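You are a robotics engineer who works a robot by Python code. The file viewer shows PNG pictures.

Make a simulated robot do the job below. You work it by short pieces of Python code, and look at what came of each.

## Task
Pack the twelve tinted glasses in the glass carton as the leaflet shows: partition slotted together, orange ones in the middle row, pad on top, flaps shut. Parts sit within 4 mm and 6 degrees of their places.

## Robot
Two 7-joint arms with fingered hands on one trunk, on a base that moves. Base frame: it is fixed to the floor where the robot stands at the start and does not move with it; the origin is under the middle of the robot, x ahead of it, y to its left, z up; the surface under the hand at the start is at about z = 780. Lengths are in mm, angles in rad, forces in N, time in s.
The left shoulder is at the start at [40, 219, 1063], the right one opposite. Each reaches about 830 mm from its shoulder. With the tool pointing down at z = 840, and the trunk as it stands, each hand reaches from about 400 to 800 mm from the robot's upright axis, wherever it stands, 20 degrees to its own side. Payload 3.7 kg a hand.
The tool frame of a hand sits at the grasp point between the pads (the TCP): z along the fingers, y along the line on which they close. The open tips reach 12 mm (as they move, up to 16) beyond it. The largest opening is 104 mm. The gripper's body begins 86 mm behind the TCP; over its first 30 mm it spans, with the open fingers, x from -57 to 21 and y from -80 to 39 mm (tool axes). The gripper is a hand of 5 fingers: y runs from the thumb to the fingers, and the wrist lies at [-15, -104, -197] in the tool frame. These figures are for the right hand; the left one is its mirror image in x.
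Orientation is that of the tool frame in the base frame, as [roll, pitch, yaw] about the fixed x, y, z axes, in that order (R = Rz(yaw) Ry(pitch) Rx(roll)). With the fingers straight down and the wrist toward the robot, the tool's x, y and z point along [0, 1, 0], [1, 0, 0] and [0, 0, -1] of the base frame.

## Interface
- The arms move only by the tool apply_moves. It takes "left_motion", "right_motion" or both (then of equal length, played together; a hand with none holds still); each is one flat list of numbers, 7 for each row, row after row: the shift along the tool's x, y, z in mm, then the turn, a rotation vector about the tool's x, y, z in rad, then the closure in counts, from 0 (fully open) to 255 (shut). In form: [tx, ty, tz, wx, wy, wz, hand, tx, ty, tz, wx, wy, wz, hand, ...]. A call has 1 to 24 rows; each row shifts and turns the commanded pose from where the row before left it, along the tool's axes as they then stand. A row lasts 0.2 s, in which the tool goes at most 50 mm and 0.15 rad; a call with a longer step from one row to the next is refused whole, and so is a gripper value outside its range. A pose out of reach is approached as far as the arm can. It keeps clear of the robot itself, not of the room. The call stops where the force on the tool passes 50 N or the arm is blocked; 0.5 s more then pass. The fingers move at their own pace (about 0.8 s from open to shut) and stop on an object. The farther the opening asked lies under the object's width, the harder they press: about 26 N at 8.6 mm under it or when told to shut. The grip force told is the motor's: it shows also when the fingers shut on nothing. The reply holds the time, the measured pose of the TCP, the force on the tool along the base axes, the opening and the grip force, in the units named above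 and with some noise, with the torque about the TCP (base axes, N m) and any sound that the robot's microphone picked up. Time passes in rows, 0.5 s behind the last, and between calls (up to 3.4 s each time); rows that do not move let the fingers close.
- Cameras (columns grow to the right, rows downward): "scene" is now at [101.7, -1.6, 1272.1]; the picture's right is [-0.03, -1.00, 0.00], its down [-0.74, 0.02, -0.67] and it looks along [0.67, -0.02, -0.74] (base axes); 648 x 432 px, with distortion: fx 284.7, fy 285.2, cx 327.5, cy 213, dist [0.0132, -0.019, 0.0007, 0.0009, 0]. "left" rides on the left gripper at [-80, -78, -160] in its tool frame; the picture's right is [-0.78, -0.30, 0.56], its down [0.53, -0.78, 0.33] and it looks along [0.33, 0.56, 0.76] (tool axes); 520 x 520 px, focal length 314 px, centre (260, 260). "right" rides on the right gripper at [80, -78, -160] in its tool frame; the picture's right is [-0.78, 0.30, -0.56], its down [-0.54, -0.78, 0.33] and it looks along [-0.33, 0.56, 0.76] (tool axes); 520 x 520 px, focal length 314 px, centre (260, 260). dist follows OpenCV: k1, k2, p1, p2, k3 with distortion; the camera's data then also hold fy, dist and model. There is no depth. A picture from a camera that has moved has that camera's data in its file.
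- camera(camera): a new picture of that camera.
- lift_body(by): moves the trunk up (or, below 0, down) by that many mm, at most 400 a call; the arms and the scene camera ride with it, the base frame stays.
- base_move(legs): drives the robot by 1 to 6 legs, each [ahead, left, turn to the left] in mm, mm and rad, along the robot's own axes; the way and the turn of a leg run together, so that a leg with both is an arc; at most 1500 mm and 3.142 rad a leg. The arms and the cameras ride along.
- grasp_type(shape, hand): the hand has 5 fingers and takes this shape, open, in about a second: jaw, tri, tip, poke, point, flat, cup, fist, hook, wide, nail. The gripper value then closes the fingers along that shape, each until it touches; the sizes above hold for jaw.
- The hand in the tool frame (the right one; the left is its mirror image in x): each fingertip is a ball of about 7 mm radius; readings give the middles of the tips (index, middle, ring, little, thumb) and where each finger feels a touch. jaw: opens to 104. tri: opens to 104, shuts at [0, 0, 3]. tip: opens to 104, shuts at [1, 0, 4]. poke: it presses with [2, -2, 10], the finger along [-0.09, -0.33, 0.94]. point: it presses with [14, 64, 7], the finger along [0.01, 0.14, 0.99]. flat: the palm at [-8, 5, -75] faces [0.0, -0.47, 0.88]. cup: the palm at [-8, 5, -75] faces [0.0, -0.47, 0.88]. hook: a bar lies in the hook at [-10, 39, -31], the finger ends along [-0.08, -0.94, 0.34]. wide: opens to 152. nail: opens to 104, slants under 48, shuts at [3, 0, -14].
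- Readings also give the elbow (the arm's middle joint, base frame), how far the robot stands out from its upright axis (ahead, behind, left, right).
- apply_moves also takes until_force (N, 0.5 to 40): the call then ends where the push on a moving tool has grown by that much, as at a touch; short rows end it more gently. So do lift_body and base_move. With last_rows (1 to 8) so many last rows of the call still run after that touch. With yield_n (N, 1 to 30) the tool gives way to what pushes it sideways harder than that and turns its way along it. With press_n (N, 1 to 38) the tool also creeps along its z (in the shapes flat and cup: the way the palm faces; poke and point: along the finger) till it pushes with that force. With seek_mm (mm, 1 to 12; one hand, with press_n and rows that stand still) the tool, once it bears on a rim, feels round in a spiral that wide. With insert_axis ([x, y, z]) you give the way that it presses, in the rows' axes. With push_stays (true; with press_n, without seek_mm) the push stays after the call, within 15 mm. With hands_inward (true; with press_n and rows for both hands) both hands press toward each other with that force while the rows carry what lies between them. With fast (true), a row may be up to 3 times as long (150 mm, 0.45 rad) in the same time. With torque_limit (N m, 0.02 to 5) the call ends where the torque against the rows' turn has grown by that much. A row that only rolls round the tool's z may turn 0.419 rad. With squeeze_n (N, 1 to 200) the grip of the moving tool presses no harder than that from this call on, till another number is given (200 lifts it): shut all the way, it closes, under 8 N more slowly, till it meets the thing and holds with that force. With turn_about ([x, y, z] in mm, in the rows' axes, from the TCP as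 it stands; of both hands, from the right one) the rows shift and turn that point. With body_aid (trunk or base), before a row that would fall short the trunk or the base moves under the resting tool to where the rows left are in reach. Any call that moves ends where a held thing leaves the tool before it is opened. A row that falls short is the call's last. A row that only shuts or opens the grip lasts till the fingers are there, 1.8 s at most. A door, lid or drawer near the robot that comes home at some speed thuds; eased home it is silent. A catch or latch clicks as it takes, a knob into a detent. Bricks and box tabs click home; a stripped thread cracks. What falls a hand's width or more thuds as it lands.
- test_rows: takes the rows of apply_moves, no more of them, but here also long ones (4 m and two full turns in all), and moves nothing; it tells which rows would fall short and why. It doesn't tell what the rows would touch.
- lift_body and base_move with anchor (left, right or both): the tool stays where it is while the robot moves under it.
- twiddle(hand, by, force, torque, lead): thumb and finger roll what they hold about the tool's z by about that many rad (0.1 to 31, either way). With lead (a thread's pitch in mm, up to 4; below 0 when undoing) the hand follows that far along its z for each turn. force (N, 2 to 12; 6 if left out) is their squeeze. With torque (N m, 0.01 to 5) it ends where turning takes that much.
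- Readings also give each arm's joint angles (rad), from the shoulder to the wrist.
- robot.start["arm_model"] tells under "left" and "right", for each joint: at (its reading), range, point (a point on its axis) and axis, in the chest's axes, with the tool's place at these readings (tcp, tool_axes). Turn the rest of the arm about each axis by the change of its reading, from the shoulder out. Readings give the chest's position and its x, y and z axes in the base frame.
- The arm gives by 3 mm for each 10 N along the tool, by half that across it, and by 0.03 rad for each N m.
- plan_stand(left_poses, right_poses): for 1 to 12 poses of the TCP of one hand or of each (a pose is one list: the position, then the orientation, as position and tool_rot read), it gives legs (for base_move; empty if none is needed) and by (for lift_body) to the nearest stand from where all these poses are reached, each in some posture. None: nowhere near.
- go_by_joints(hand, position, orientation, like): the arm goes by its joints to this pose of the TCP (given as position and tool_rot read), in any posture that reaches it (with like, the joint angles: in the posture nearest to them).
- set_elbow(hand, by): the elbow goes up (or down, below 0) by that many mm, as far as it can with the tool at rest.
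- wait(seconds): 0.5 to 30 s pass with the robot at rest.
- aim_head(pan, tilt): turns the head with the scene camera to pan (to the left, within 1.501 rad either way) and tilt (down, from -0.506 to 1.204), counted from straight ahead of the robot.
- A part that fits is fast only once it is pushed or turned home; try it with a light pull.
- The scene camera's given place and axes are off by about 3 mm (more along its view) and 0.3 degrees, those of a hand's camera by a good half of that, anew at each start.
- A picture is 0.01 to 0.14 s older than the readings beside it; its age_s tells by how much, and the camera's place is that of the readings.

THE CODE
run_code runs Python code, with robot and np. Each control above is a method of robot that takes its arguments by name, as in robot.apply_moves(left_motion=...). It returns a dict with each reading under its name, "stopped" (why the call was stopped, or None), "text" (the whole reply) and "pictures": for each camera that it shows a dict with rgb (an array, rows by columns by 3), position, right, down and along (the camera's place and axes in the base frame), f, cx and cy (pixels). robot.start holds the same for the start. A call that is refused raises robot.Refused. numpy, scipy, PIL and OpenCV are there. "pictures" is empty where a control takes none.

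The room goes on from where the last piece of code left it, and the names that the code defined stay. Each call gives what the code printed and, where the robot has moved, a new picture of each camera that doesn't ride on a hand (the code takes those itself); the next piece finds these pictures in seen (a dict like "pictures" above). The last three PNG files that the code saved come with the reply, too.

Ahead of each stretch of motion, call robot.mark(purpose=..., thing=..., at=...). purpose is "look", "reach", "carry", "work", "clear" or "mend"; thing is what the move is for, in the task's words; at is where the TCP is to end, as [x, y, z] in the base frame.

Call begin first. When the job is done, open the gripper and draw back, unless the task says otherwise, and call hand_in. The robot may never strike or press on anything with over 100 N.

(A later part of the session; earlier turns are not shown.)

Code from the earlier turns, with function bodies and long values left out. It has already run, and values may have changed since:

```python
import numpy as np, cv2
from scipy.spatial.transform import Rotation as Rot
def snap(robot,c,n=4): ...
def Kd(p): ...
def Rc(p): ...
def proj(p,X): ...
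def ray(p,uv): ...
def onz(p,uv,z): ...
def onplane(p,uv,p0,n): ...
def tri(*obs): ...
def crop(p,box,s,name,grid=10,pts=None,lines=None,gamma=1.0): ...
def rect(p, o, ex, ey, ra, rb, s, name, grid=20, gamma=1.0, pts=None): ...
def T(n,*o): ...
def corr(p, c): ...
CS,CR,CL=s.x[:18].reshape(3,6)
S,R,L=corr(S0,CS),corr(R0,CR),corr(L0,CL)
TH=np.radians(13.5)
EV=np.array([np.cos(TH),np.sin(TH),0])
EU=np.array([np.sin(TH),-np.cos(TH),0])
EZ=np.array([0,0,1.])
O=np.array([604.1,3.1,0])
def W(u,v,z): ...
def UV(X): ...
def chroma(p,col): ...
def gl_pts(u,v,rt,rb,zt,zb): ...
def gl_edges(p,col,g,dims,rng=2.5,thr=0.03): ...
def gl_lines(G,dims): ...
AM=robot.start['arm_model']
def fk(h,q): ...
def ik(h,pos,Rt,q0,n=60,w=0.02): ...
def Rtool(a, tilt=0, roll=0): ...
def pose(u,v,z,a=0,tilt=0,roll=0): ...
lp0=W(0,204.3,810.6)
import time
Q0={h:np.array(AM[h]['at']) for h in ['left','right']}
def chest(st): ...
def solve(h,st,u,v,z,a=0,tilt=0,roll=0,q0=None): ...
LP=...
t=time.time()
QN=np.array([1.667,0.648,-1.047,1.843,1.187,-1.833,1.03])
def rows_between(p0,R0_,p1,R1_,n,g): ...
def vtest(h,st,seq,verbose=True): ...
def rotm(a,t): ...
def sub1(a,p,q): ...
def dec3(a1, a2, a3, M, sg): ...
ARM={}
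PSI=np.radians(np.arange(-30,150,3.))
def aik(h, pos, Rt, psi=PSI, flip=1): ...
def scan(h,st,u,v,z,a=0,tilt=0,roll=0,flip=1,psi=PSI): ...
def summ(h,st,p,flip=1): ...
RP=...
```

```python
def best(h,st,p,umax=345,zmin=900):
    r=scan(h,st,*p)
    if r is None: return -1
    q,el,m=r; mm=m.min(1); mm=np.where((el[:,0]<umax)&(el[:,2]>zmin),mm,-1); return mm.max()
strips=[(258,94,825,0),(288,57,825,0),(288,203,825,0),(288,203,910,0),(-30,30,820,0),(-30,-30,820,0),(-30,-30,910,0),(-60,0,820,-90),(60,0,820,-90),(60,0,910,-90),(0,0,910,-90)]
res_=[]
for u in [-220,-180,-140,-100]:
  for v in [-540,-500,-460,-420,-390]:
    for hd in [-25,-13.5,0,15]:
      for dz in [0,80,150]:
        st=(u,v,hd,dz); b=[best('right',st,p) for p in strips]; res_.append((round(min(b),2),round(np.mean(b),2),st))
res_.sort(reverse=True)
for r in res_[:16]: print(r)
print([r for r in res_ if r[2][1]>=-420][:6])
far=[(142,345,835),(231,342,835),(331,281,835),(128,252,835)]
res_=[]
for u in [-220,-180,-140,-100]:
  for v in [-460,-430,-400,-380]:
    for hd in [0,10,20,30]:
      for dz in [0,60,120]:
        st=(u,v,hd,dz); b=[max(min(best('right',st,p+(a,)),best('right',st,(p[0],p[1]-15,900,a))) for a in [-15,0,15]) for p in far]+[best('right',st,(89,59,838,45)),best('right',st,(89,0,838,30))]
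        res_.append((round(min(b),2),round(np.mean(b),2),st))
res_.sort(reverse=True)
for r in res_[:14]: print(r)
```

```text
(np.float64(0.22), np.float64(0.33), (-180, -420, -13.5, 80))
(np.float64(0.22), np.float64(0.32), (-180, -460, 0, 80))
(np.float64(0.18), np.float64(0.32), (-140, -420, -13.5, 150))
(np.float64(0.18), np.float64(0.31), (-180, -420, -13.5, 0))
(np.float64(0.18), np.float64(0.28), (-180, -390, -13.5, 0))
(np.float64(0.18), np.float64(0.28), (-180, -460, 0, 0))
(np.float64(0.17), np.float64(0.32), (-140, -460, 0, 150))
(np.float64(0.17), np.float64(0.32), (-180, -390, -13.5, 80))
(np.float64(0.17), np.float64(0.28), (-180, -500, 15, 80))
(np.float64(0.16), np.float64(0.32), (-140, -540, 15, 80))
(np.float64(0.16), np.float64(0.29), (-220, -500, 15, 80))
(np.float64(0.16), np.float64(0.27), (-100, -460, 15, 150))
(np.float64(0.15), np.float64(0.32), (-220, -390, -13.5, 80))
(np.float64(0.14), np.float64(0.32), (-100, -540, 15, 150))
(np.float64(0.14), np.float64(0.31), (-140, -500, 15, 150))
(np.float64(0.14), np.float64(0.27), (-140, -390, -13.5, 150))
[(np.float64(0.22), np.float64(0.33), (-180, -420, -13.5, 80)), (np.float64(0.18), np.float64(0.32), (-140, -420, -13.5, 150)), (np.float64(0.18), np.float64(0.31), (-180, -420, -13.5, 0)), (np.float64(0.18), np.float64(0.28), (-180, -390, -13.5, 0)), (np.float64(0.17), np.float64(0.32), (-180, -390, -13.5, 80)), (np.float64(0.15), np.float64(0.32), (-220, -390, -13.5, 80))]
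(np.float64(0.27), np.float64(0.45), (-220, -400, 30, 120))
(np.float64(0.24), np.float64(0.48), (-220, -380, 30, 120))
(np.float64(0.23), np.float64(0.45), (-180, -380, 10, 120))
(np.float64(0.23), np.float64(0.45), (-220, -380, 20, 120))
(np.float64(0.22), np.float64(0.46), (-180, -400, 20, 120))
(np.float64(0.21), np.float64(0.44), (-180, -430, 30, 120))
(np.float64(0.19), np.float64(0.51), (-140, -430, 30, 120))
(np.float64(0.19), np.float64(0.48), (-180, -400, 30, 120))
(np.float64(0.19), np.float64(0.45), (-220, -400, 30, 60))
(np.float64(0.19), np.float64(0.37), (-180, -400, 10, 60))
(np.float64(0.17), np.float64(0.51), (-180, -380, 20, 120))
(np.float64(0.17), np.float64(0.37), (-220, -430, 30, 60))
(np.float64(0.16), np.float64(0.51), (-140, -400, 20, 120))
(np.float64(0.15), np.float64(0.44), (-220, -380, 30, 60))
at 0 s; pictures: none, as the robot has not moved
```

```python
for uv in [(215,375),(200,410),(160,432)]: print('pouf',UV(onz(S,uv,150)),UV(onz(S,uv,250)))
seq=[(258,94,900,0),(258,94,825,0),(258,94,910,0),(-30,-30,910,0),(-30,-30,820,0),(-30,-30,900,0),(288,57,900,0),(288,57,825,0),(288,57,910,0),(60,0,910,-90),(60,0,820,-90),(60,0,900,-90),(288,203,900,0),(288,203,825,0),(288,203,910,0),(-60,0,910,-90),(-60,0,820,-90)]
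for st in [(-170,-425,-10,90),(-170,-440,-5,90),(-150,-420,-13.5,120),(-170,-410,-13.5,90)]:
    vtest('right',st,seq)
for uv in [(392,148.6),(453,138.8)]: print('s1',UV(onz(S,uv,835.5)))
for uv in [(375.7,142.2),(394.5,139.4),(397.5,139),(415.5,136),(418.2,135.6),(455.8,129.7)]: print('s2',UV(onz(S,uv,835.5)))
rect(S,W(0,57,0),EU,EZ,(150,430),(760,860),6,'a.png',grid=10)
rect(R,W(0,94,0),EU,EZ,(150,430),(760,860),6,'b.png',grid=10)
rect(R,W(0,166,0),EU,EZ,(150,430),(760,860),6,'c.png',grid=10)
```

```text
pouf [-433.82 -155.    150.  ] [-405.21 -184.75  250.  ]
pouf [-481.99 -248.    150.  ] [-449.08 -269.46  250.  ]
pouf [-603.62 -277.62  150.  ] [-559.86 -296.43  250.  ]
(-170, -425, -10, 90) (-60, 0, 820, -90) right hand would fall short: row 13, 14, 15 (row 13: joint 7 at its end (1 is at the shoulder); short by 11.0 mm and 0.052 rad; another posture of the arm reaches the last pose; with body_aid the robot looks for a place from which the rows are in reach)
(-170, -440, -5, 90) (-60, 0, 820, -90) right hand would fall short: row 13, 14, 15 (row 13: joint 7 at its end (1 is at the shoulder); short by 10.0 mm and 0.052 rad; another posture of the arm reaches the last pose; with body_aid the robot looks for a place from which the rows are in reach)
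(-150, -420, -13.5, 120) (-60, 0, 820, -90) right hand would fall short: row 13, 14, 15 (row 13: joint 7 at its end (1 is at the shoulder); short by 9.0 mm and 0.035 rad; another posture of the arm reaches the last pose; with body_aid the robot looks for a place from which the rows are in reach)
(-170, -410, -13.5, 90) (-60, 0, 820, -90) right hand would fall short: row 13, 14, 15 (row 13: joint 7 at its end (1 is at the shoulder); short by 10.0 mm and 0.052 rad; another posture of the arm reaches the last pose; with body_aid the robot looks for a place from which the rows are in reach)
s1 [200.41  57.27 835.5 ]
s1 [373.85  56.19 835.5 ]
s2 [170.35  94.31 835.5 ]
s2 [223.07  93.45 835.5 ]
s2 [231.5   93.12 835.5 ]
s2 [283.87  93.66 835.5 ]
s2 [291.73  93.52 835.5 ]
s2 [404.65  93.14 835.5 ]
at 0 s; pictures: scene, a.png, b.png, c.png
```

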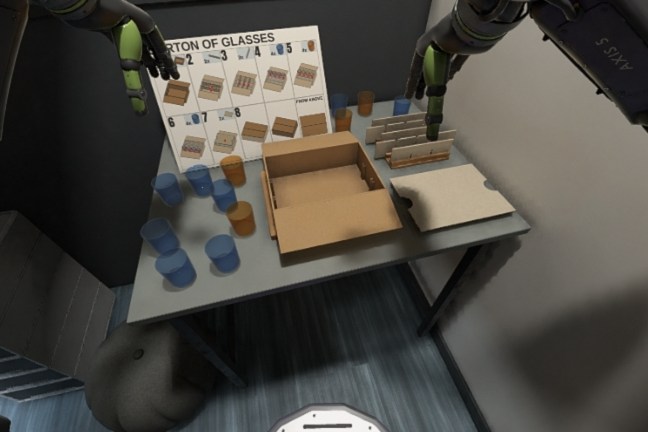

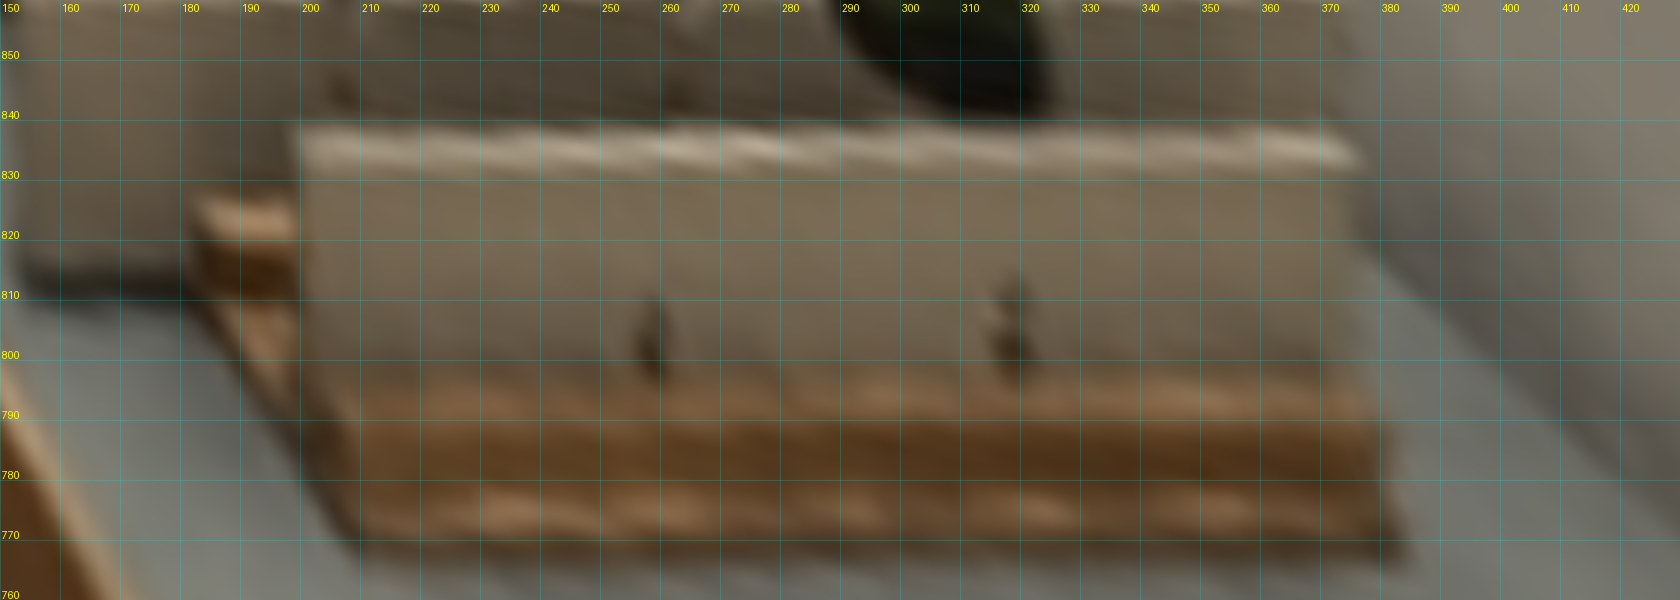

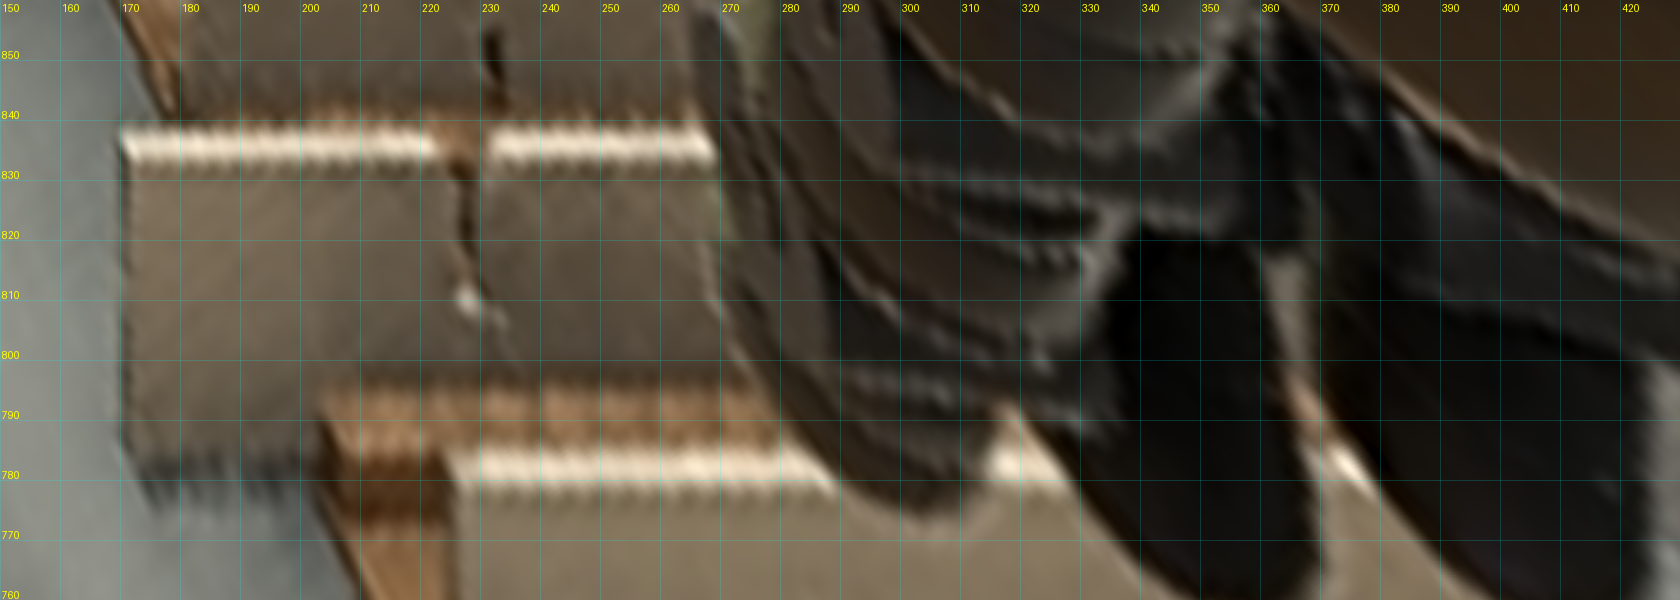

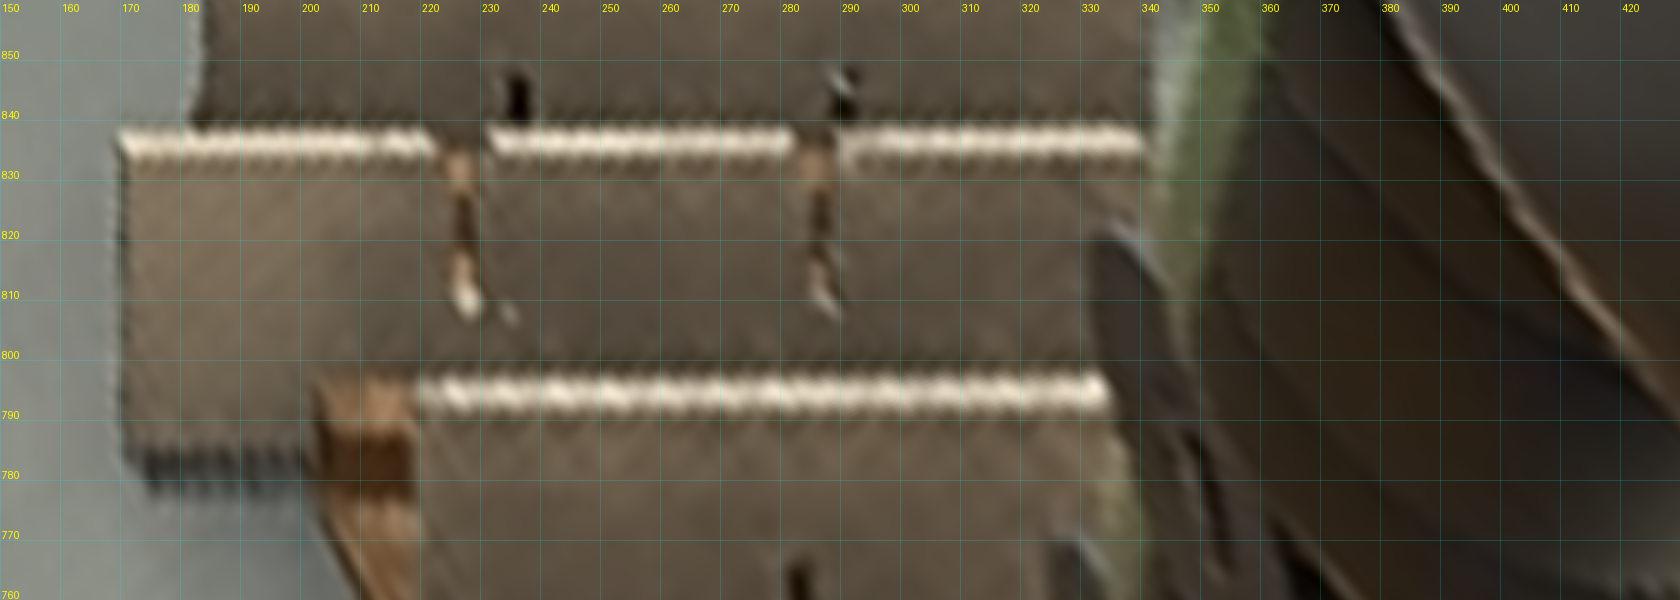

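```python
def best(h,st,p,flip=1,umax=345,zmin=880,pr=(-30,150)):
    r=scan(h,st,*p,flip=flip)
    if r is None: return -1
    q,el,m=r; mm=m.min(1); ps=np.degrees(PSI); mm=np.where((el[:,0]<umax)&(el[:,2]>zmin)&(ps>=pr[0])&(ps<=pr[1]),mm,-1); return mm.max()
for flip in [1,-1]:
  for aR in [-45,-70]:
    res_=[]
    for u in [-150,-75,0]:
      for v in [-640,-580,-520,-460]:
        for hd in [-60,-45,-30,-13.5]:
          for dz in [0,150]:
            st=(u,v,hd,dz)
            b=[best('right',st,(395,-90,792,aR),flip),best('right',st,(104,0,848,aR),flip),best('right',st,(250,-45,880,aR),flip),best('left',st,(186,-90,792,-70)),best('left',st,(-104,0,848,-70))]
            res_.append((round(min(b),2),st,np.round(b,2)))
    res_.sort(key=lambda r:-r[0]); print(flip,aR)
    for r in res_[:4]: print('  ',r)
strips=[(258,94,825,0),(288,57,825,0),(288,203,825,0),(288,203,910,0),(-30,30,820,0),(-30,-30,820,0),(-30,-30,910,0),(-60,0,820,90),(60,0,820,90),(60,0,910,90),(-60,0,910,90)]
res_=[]
for u in [-220,-180,-140]:
  for v in [-500,-460,-430,-400]:
    for hd in [-13.5,0,15]:
      for dz in [0,80,150]:
        st=(u,v,hd,dz); b=[best('right',st,p,-1,pr=(50,75)) for p in strips]; res_.append((round(min(b),2),round(np.mean(b),2),st))
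res_.sort(reverse=True)
for r in res_[:8]: print(r)
res_=[]
for u in [-220,-180,-140,-100]:
  for v in [-460,-430,-400,-380]:
    for hd in [0,10,20,30]:
      for dz in [0,60,120]:
        st=(u,v,hd,dz); b=[max(min(best('right',st,p+(a,),-1),best('right',st,(p[0],p[1]-15,900,a),-1)) for a in [0,15]) for p in far]+[best('right',st,(89,59,838,45),-1),best('right',st,(89,0,838,30),-1)]
        res_.append((round(min(b),2),round(np.mean(b),2),st))
res_.sort(reverse=True)
for r in res_[:8]: print(r)
```

```text
1 -45
   (np.float64(0.46), (-150, -520, -30, 0), array([0.61, 0.46, 0.73, 0.62, 0.55]))
   (np.float64(0.4), (-150, -520, -30, 150), array([0.6 , 0.4 , 0.6 , 0.54, 0.7 ]))
   (np.float64(0.36), (-150, -460, -30, 150), array([0.36, 0.51, 0.54, 0.53, 0.48]))
   (np.float64(0.32), (-150, -460, -30, 0), array([0.35, 0.57, 0.7 , 0.59, 0.32]))
1 -70
   (np.float64(0.4), (-150, -460, -30, 150), array([0.51, 0.4 , 0.59, 0.53, 0.48]))
   (np.float64(0.32), (-150, -460, -30, 0), array([0.33, 0.41, 0.53, 0.59, 0.32]))
   (np.float64(0.32), (-75, -520, -13.5, 150), array([0.32, 0.44, 0.52, 0.41, 0.88]))
   (np.float64(0.29), (-150, -520, -30, 0), array([0.71, 0.29, 0.57, 0.62, 0.55]))
-1 -45
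   (np.float64(0.48), (-150, -460, -30, 150), array([1.09, 0.56, 0.77, 0.53, 0.48]))
   (np.float64(0.46), (-150, -520, -30, 0), array([0.83, 0.46, 0.73, 0.62, 0.55]))
   (np.float64(0.41), (-150, -520, -30, 150), array([0.95, 0.41, 0.8 , 0.54, 0.7 ]))
   (np.float64(0.38), (-75, -460, -30, 150), array([0.76, 0.4 , 0.38, 0.76, 0.42]))
-1 -70
   (np.float64(0.41), (-75, -520, -13.5, 150), array([0.54, 0.44, 0.52, 0.41, 0.88]))
   (np.float64(0.4), (-150, -460, -30, 150), array([0.86, 0.4 , 0.59, 0.53, 0.48]))
   (np.float64(0.32), (-150, -460, -30, 0), array([0.43, 0.41, 0.53, 0.59, 0.32]))
   (np.float64(0.29), (-150, -520, -30, 0), array([0.74, 0.29, 0.57, 0.62, 0.55]))
(np.float64(0.36), np.float64(0.7), (-140, -430, -13.5, 80))
(np.float64(0.33), np.float64(0.77), (-140, -460, 0, 150))
(np.float64(0.32), np.float64(0.6), (-180, -430, -13.5, 0))
(np.float64(0.31), np.float64(0.76), (-140, -400, -13.5, 150))
(np.float64(0.3), np.float64(0.59), (-140, -500, 0, 0))
(np.float64(0.27), np.float64(0.73), (-180, -400, -13.5, 150))
(np.float64(0.27), np.float64(0.72), (-140, -460, 0, 80))
(np.float64(0.26), np.float64(0.75), (-140, -500, 15, 150))
(np.float64(0.28), np.float64(0.59), (-220, -400, 30, 120))
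(np.float64(0.26), np.float64(0.58), (-180, -430, 30, 120))
(np.float64(0.25), np.float64(0.62), (-220, -380, 20, 120))
(np.float64(0.24), np.float64(0.65), (-220, -380, 30, 120))
(np.float64(0.24), np.float64(0.57), (-140, -400, 10, 120))
(np.float64(0.24), np.float64(0.57), (-140, -430, 20, 120))
(np.float64(0.24), np.float64(0.55), (-100, -380, 0, 120))
(np.float64(0.23), np.float64(0.59), (-180, -380, 10, 120))
at 0 s; pictures: none, as the robot has not moved
```

```python
ST={}
def keep(r):
    ST.update({k:v for k,v in r.items() if k not in('pictures',)}); return r
keep(robot.start)
def brief(r,h=None):
    print('stopped:',r['stopped'],'| t',r.get('clock'))
    for hh in ([h] if h else ['left','right']):
        if hh+'_position' in r:
            print(' ',hh,'uv',UV(r[hh+'_position']),'F',r[hh+'_ft_force'],'T',r[hh+'_torque'],'gap',r[hh+'_finger_gap'],'ff',r[hh+'_finger_force'],'elb',UV(r[hh+'_elbow']),'q',r[hh+'_joint angles'])
def base_to(u,v,hd):
    x,y,th=ST['robot x, y, heading']; T_=W(u,v,0); dth=TH+np.radians(hd)-th
    d=Rot.from_rotvec([0,0,-th-dth/2]).apply(T_-np.array([x,y,0]))
    if abs(dth)>1e-3: d=d*(dth/2)/np.sin(dth/2)
    return [[float(d[0]),float(d[1]),float(dth)]]
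legs=base_to(-172,-430,-5); print(legs)
robot.mark(purpose='reach',thing='long partition strip',at=[float(x) for x in W(258,94,826)])
r=keep(robot.lift_body(by=90)); brief(r)
r=keep(robot.base_move(legs=legs)); print(r['text']); print(UV(list(r['robot x, y, heading'][:2])+[0]))
```

```text
[[151.8211719686626, 59.46880268793547, 0.147352986419518]]
stopped: None | t 1.7
  left uv [-255.46   -9.01 1161.2 ] F [0.7, -0.5, -0.9] T [-0.01, 0.02, -0.01] gap 103.8 ff 0.0 elb [-464.55 -204.4  1142.  ] q [1.477, 0.677, -0.674, 1.651, 1.009, -1.934, 0.609]
  right uv [ 121.4  -140.32 1141.3 ] F [-0.2, 0.6, -0.8] T [-0.01, -0.01, 0.0] gap 103.6 ff 0.2 elb [ 319.82 -388.6  1188.7 ] q [1.674, 0.648, -1.049, 1.838, -1.95, 1.834, -2.115]
clock: 3.9
left_position: [638.1, 396.7, 1162.0]
left_tool_rot: [-3.141, 0.001, 1.72]
left_ft_force: [0.1, -0.1, -0.2]
left_torque: [-0.01, 0.0, 0.0]
left_finger_gap: 103.8
left_finger_force: 0.1
left_shape: jaw
left_fingertips: [[-5.0, 58.1, 2.5], [10.3, 59.1, 3.7], [28.2, 61.2, 0.5], [43.2, 56.6, -19.0], [-0.1, -59.1, 2.5]]
left_joint angles: [1.478, 0.677, -0.672, 1.653, 1.009, -1.936, 0.611]
left_elbow: [376.1, 519.4, 1143.5]
right_position: [659.8, 0.2, 1142.2]
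right_tool_rot: [-3.141, 0.004, 1.722]
right_ft_force: [0.1, 0.0, -0.3]
right_torque: [0.02, 0.0, -0.02]
right_finger_gap: 103.4
right_finger_force: 0.1
right_shape: jaw
right_fingertips: [[6.3, 57.7, 2.8], [-10.8, 59.6, 4.3], [-28.1, 59.3, -0.2], [-43.2, 57.7, -19.1], [-0.4, -59.0, 2.1]]
right_joint angles: [1.674, 0.646, -1.049, 1.841, -1.948, 1.836, -2.112]
right_elbow: [503.0, -276.8, 1187.9]
trunk travel left (down, up): [-388.0, 84.0]
robot x, y, heading: [144.4, 73.5, 0.148]
stands out: [612.0, 351.0, 488.0, 471.0]
chest position: [150.3, 71.8, 1150.7]
chest axes: [[0.9888, 0.1495, -0.0031], [-0.1495, 0.9888, -0.0005], [0.003, 0.001, 1.0]]
head pan, tilt: [-0.024, 0.834]
[-175.77 -430.56    0.  ]
at 4 s; pictures: scene
```

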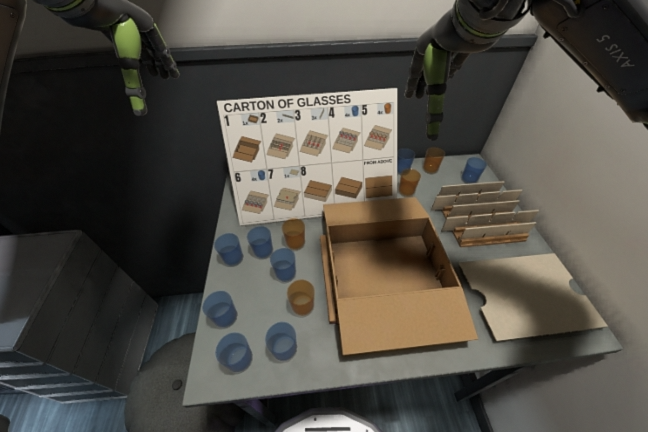

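```python
S1=snap(robot,'scene',8); L1=snap(robot,'left',6); R1=snap(robot,'right',6)
for p in (S1,L1,R1): print(p['position'])
def carton_lines(a=118,b=87.75,zt=850,zf=780,t=3.5):
    Ls=[[W(-a,-b,z),W(a,-b,z),W(a,b,z),W(-a,b,z),W(-a,-b,z)] for z in (zt,zf)]
    return Ls
pl=[W(173.4,-4,792.7),W(407.8,-4,792.7),W(407.8,-176.6,792.7),W(173.4,-176.6,792.7),W(173.4,-4,792.7)]
sl=[[W(200.3,v,835.5),W(373.8,v,835.5)] for v in (57.2,130.2,202.8)]+[[W(170.6,v,835.5),W(404.6,v,835.5)] for v in (94,166.2)]
crop(corr(S1,CS),(310,130,630,370),6,'a.png',lines=carton_lines()+[pl]+sl,gamma=0.8)
crop(corr(R1,CR),(0,0,520,520),3,'b.png',lines=carton_lines()+[pl]+sl,gamma=0.8,grid=20)
crop(corr(L1,CL),(0,0,520,520),2,'c.png',lines=carton_lines()+[pl]+sl,gamma=0.8,grid=20)
```

```text
[ 247.9   84.6 1360. ]
[ 573.1  305.6 1320.1]
[ 570.    68.8 1301.7]
at 4 s; pictures: a.png, b.png, c.png
```

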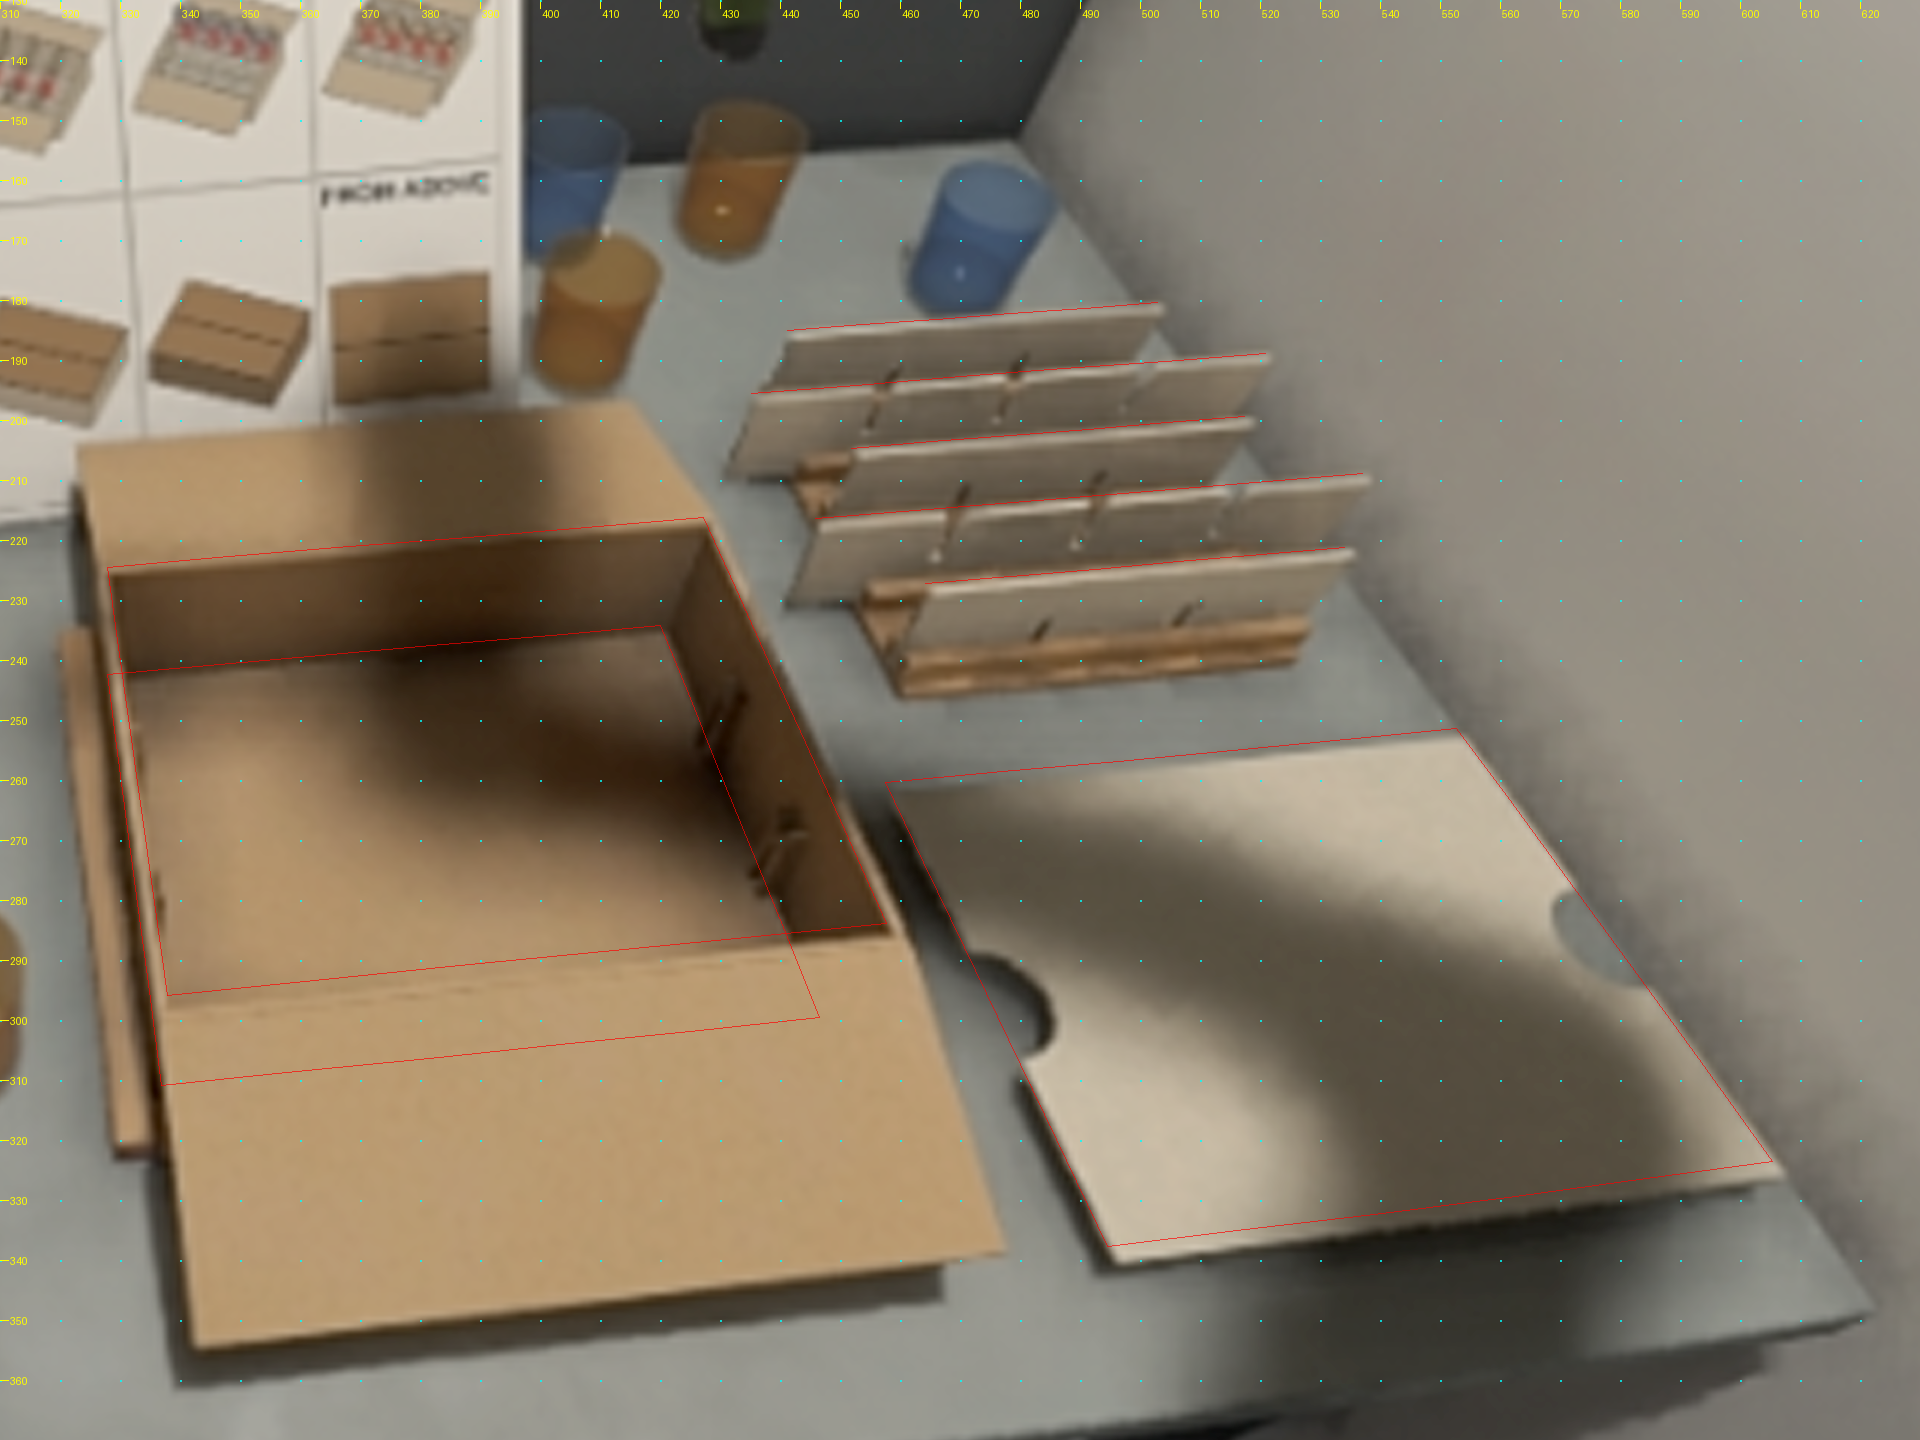

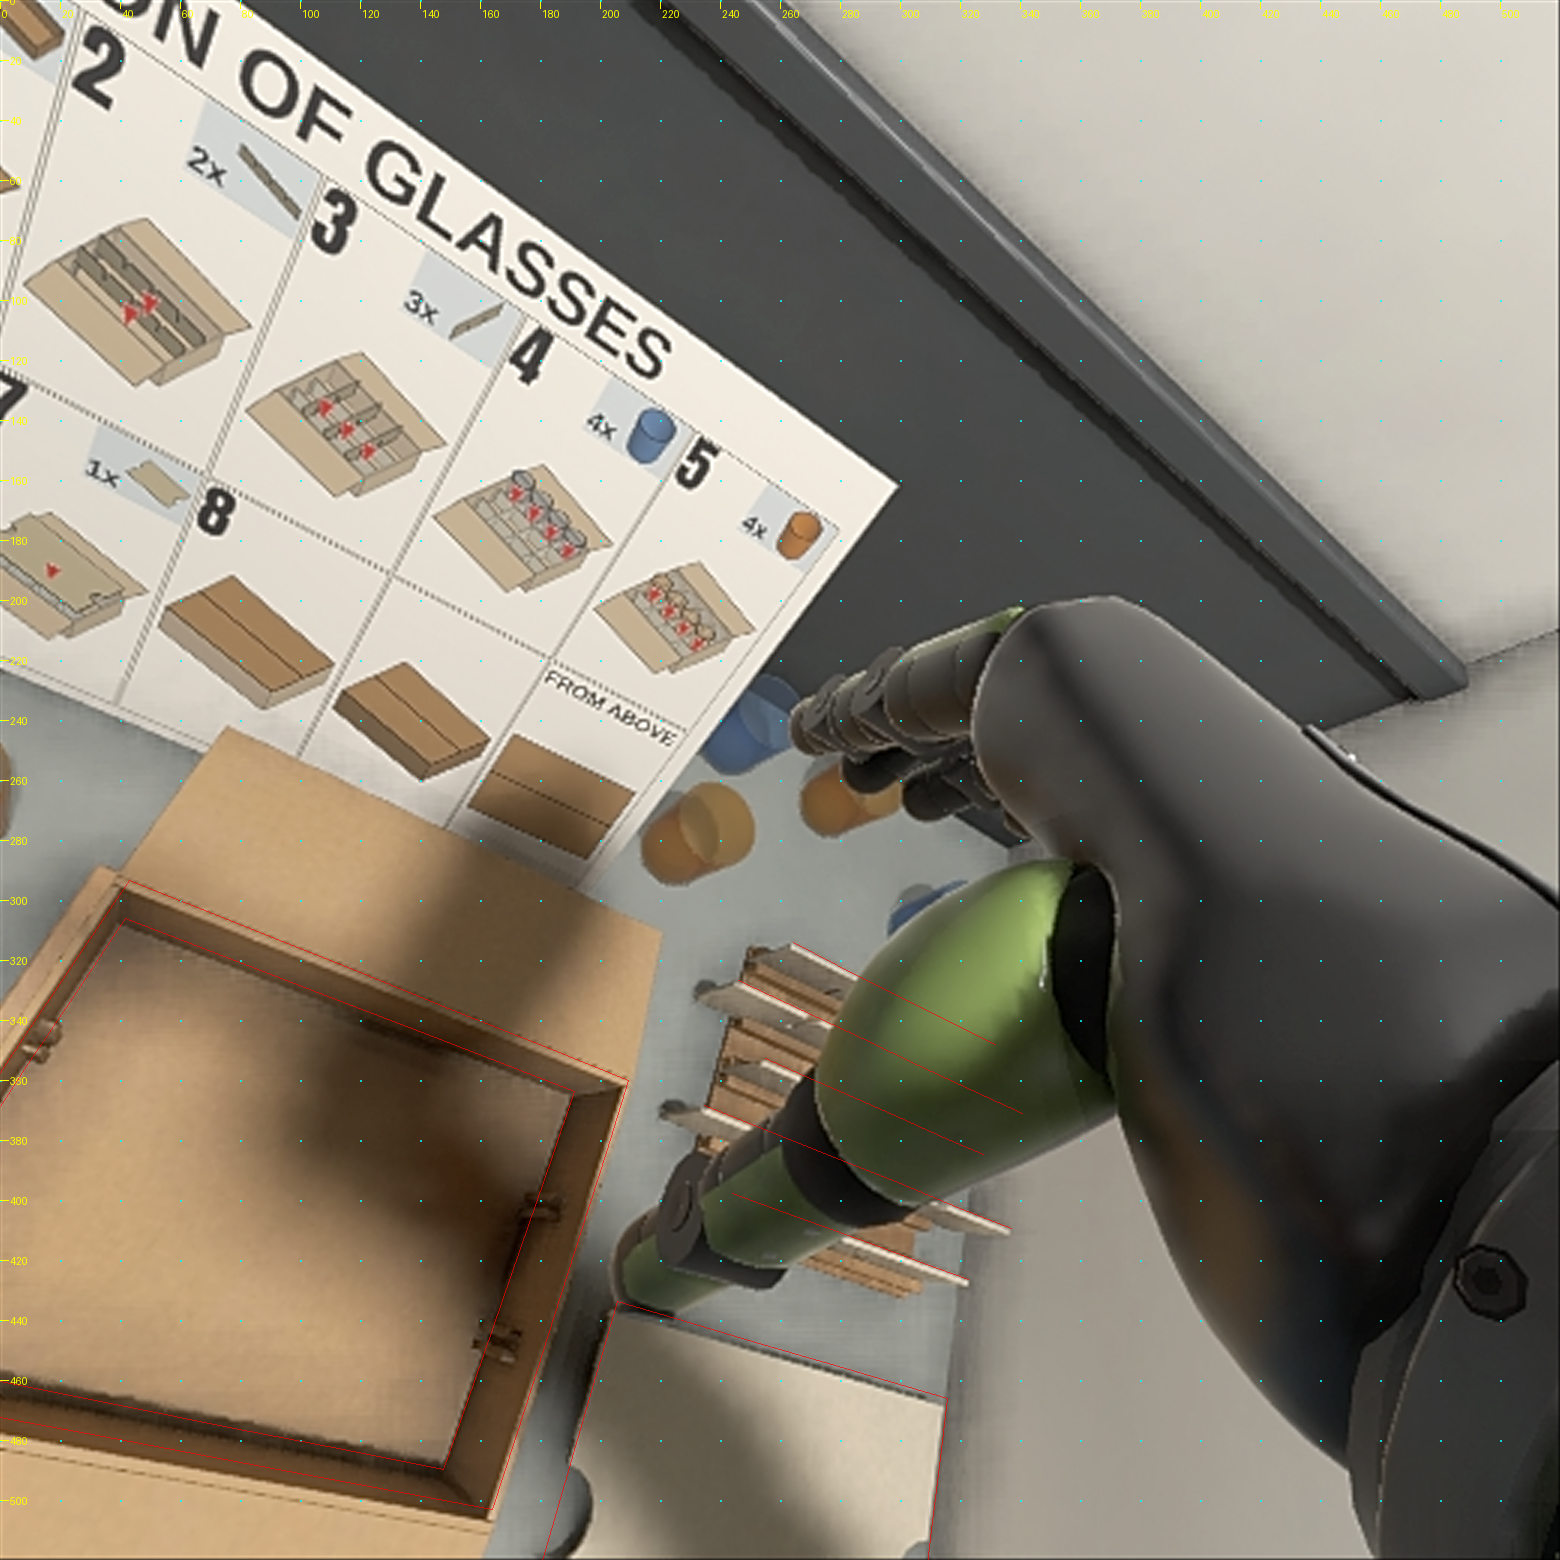

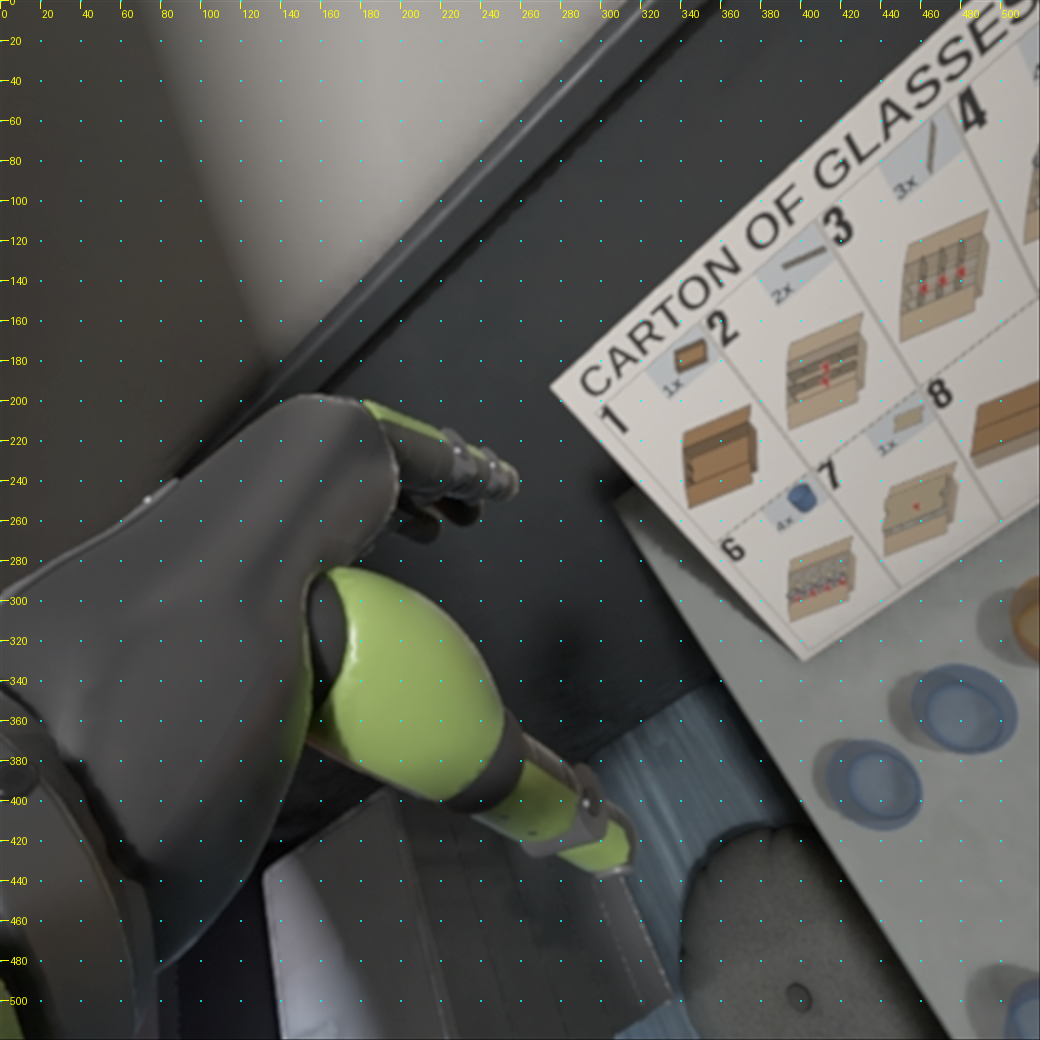

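```python
ey=(26.4*EV+48.2*EZ); ey/=np.linalg.norm(ey)
R1c=corr(R1,CR)
rect(R1c,lp0,EU,ey,(-200,85),(95,245),6,'a.png',grid=0)
rect(R1c,lp0,EU,ey,(-290,85),(-40,110),5,'b.png',grid=0)
crop(R1c,(130,380,210,470),14,'c.png',gamma=0.6)
```

```text
at 4 s; pictures: a.png, b.png, c.png
```

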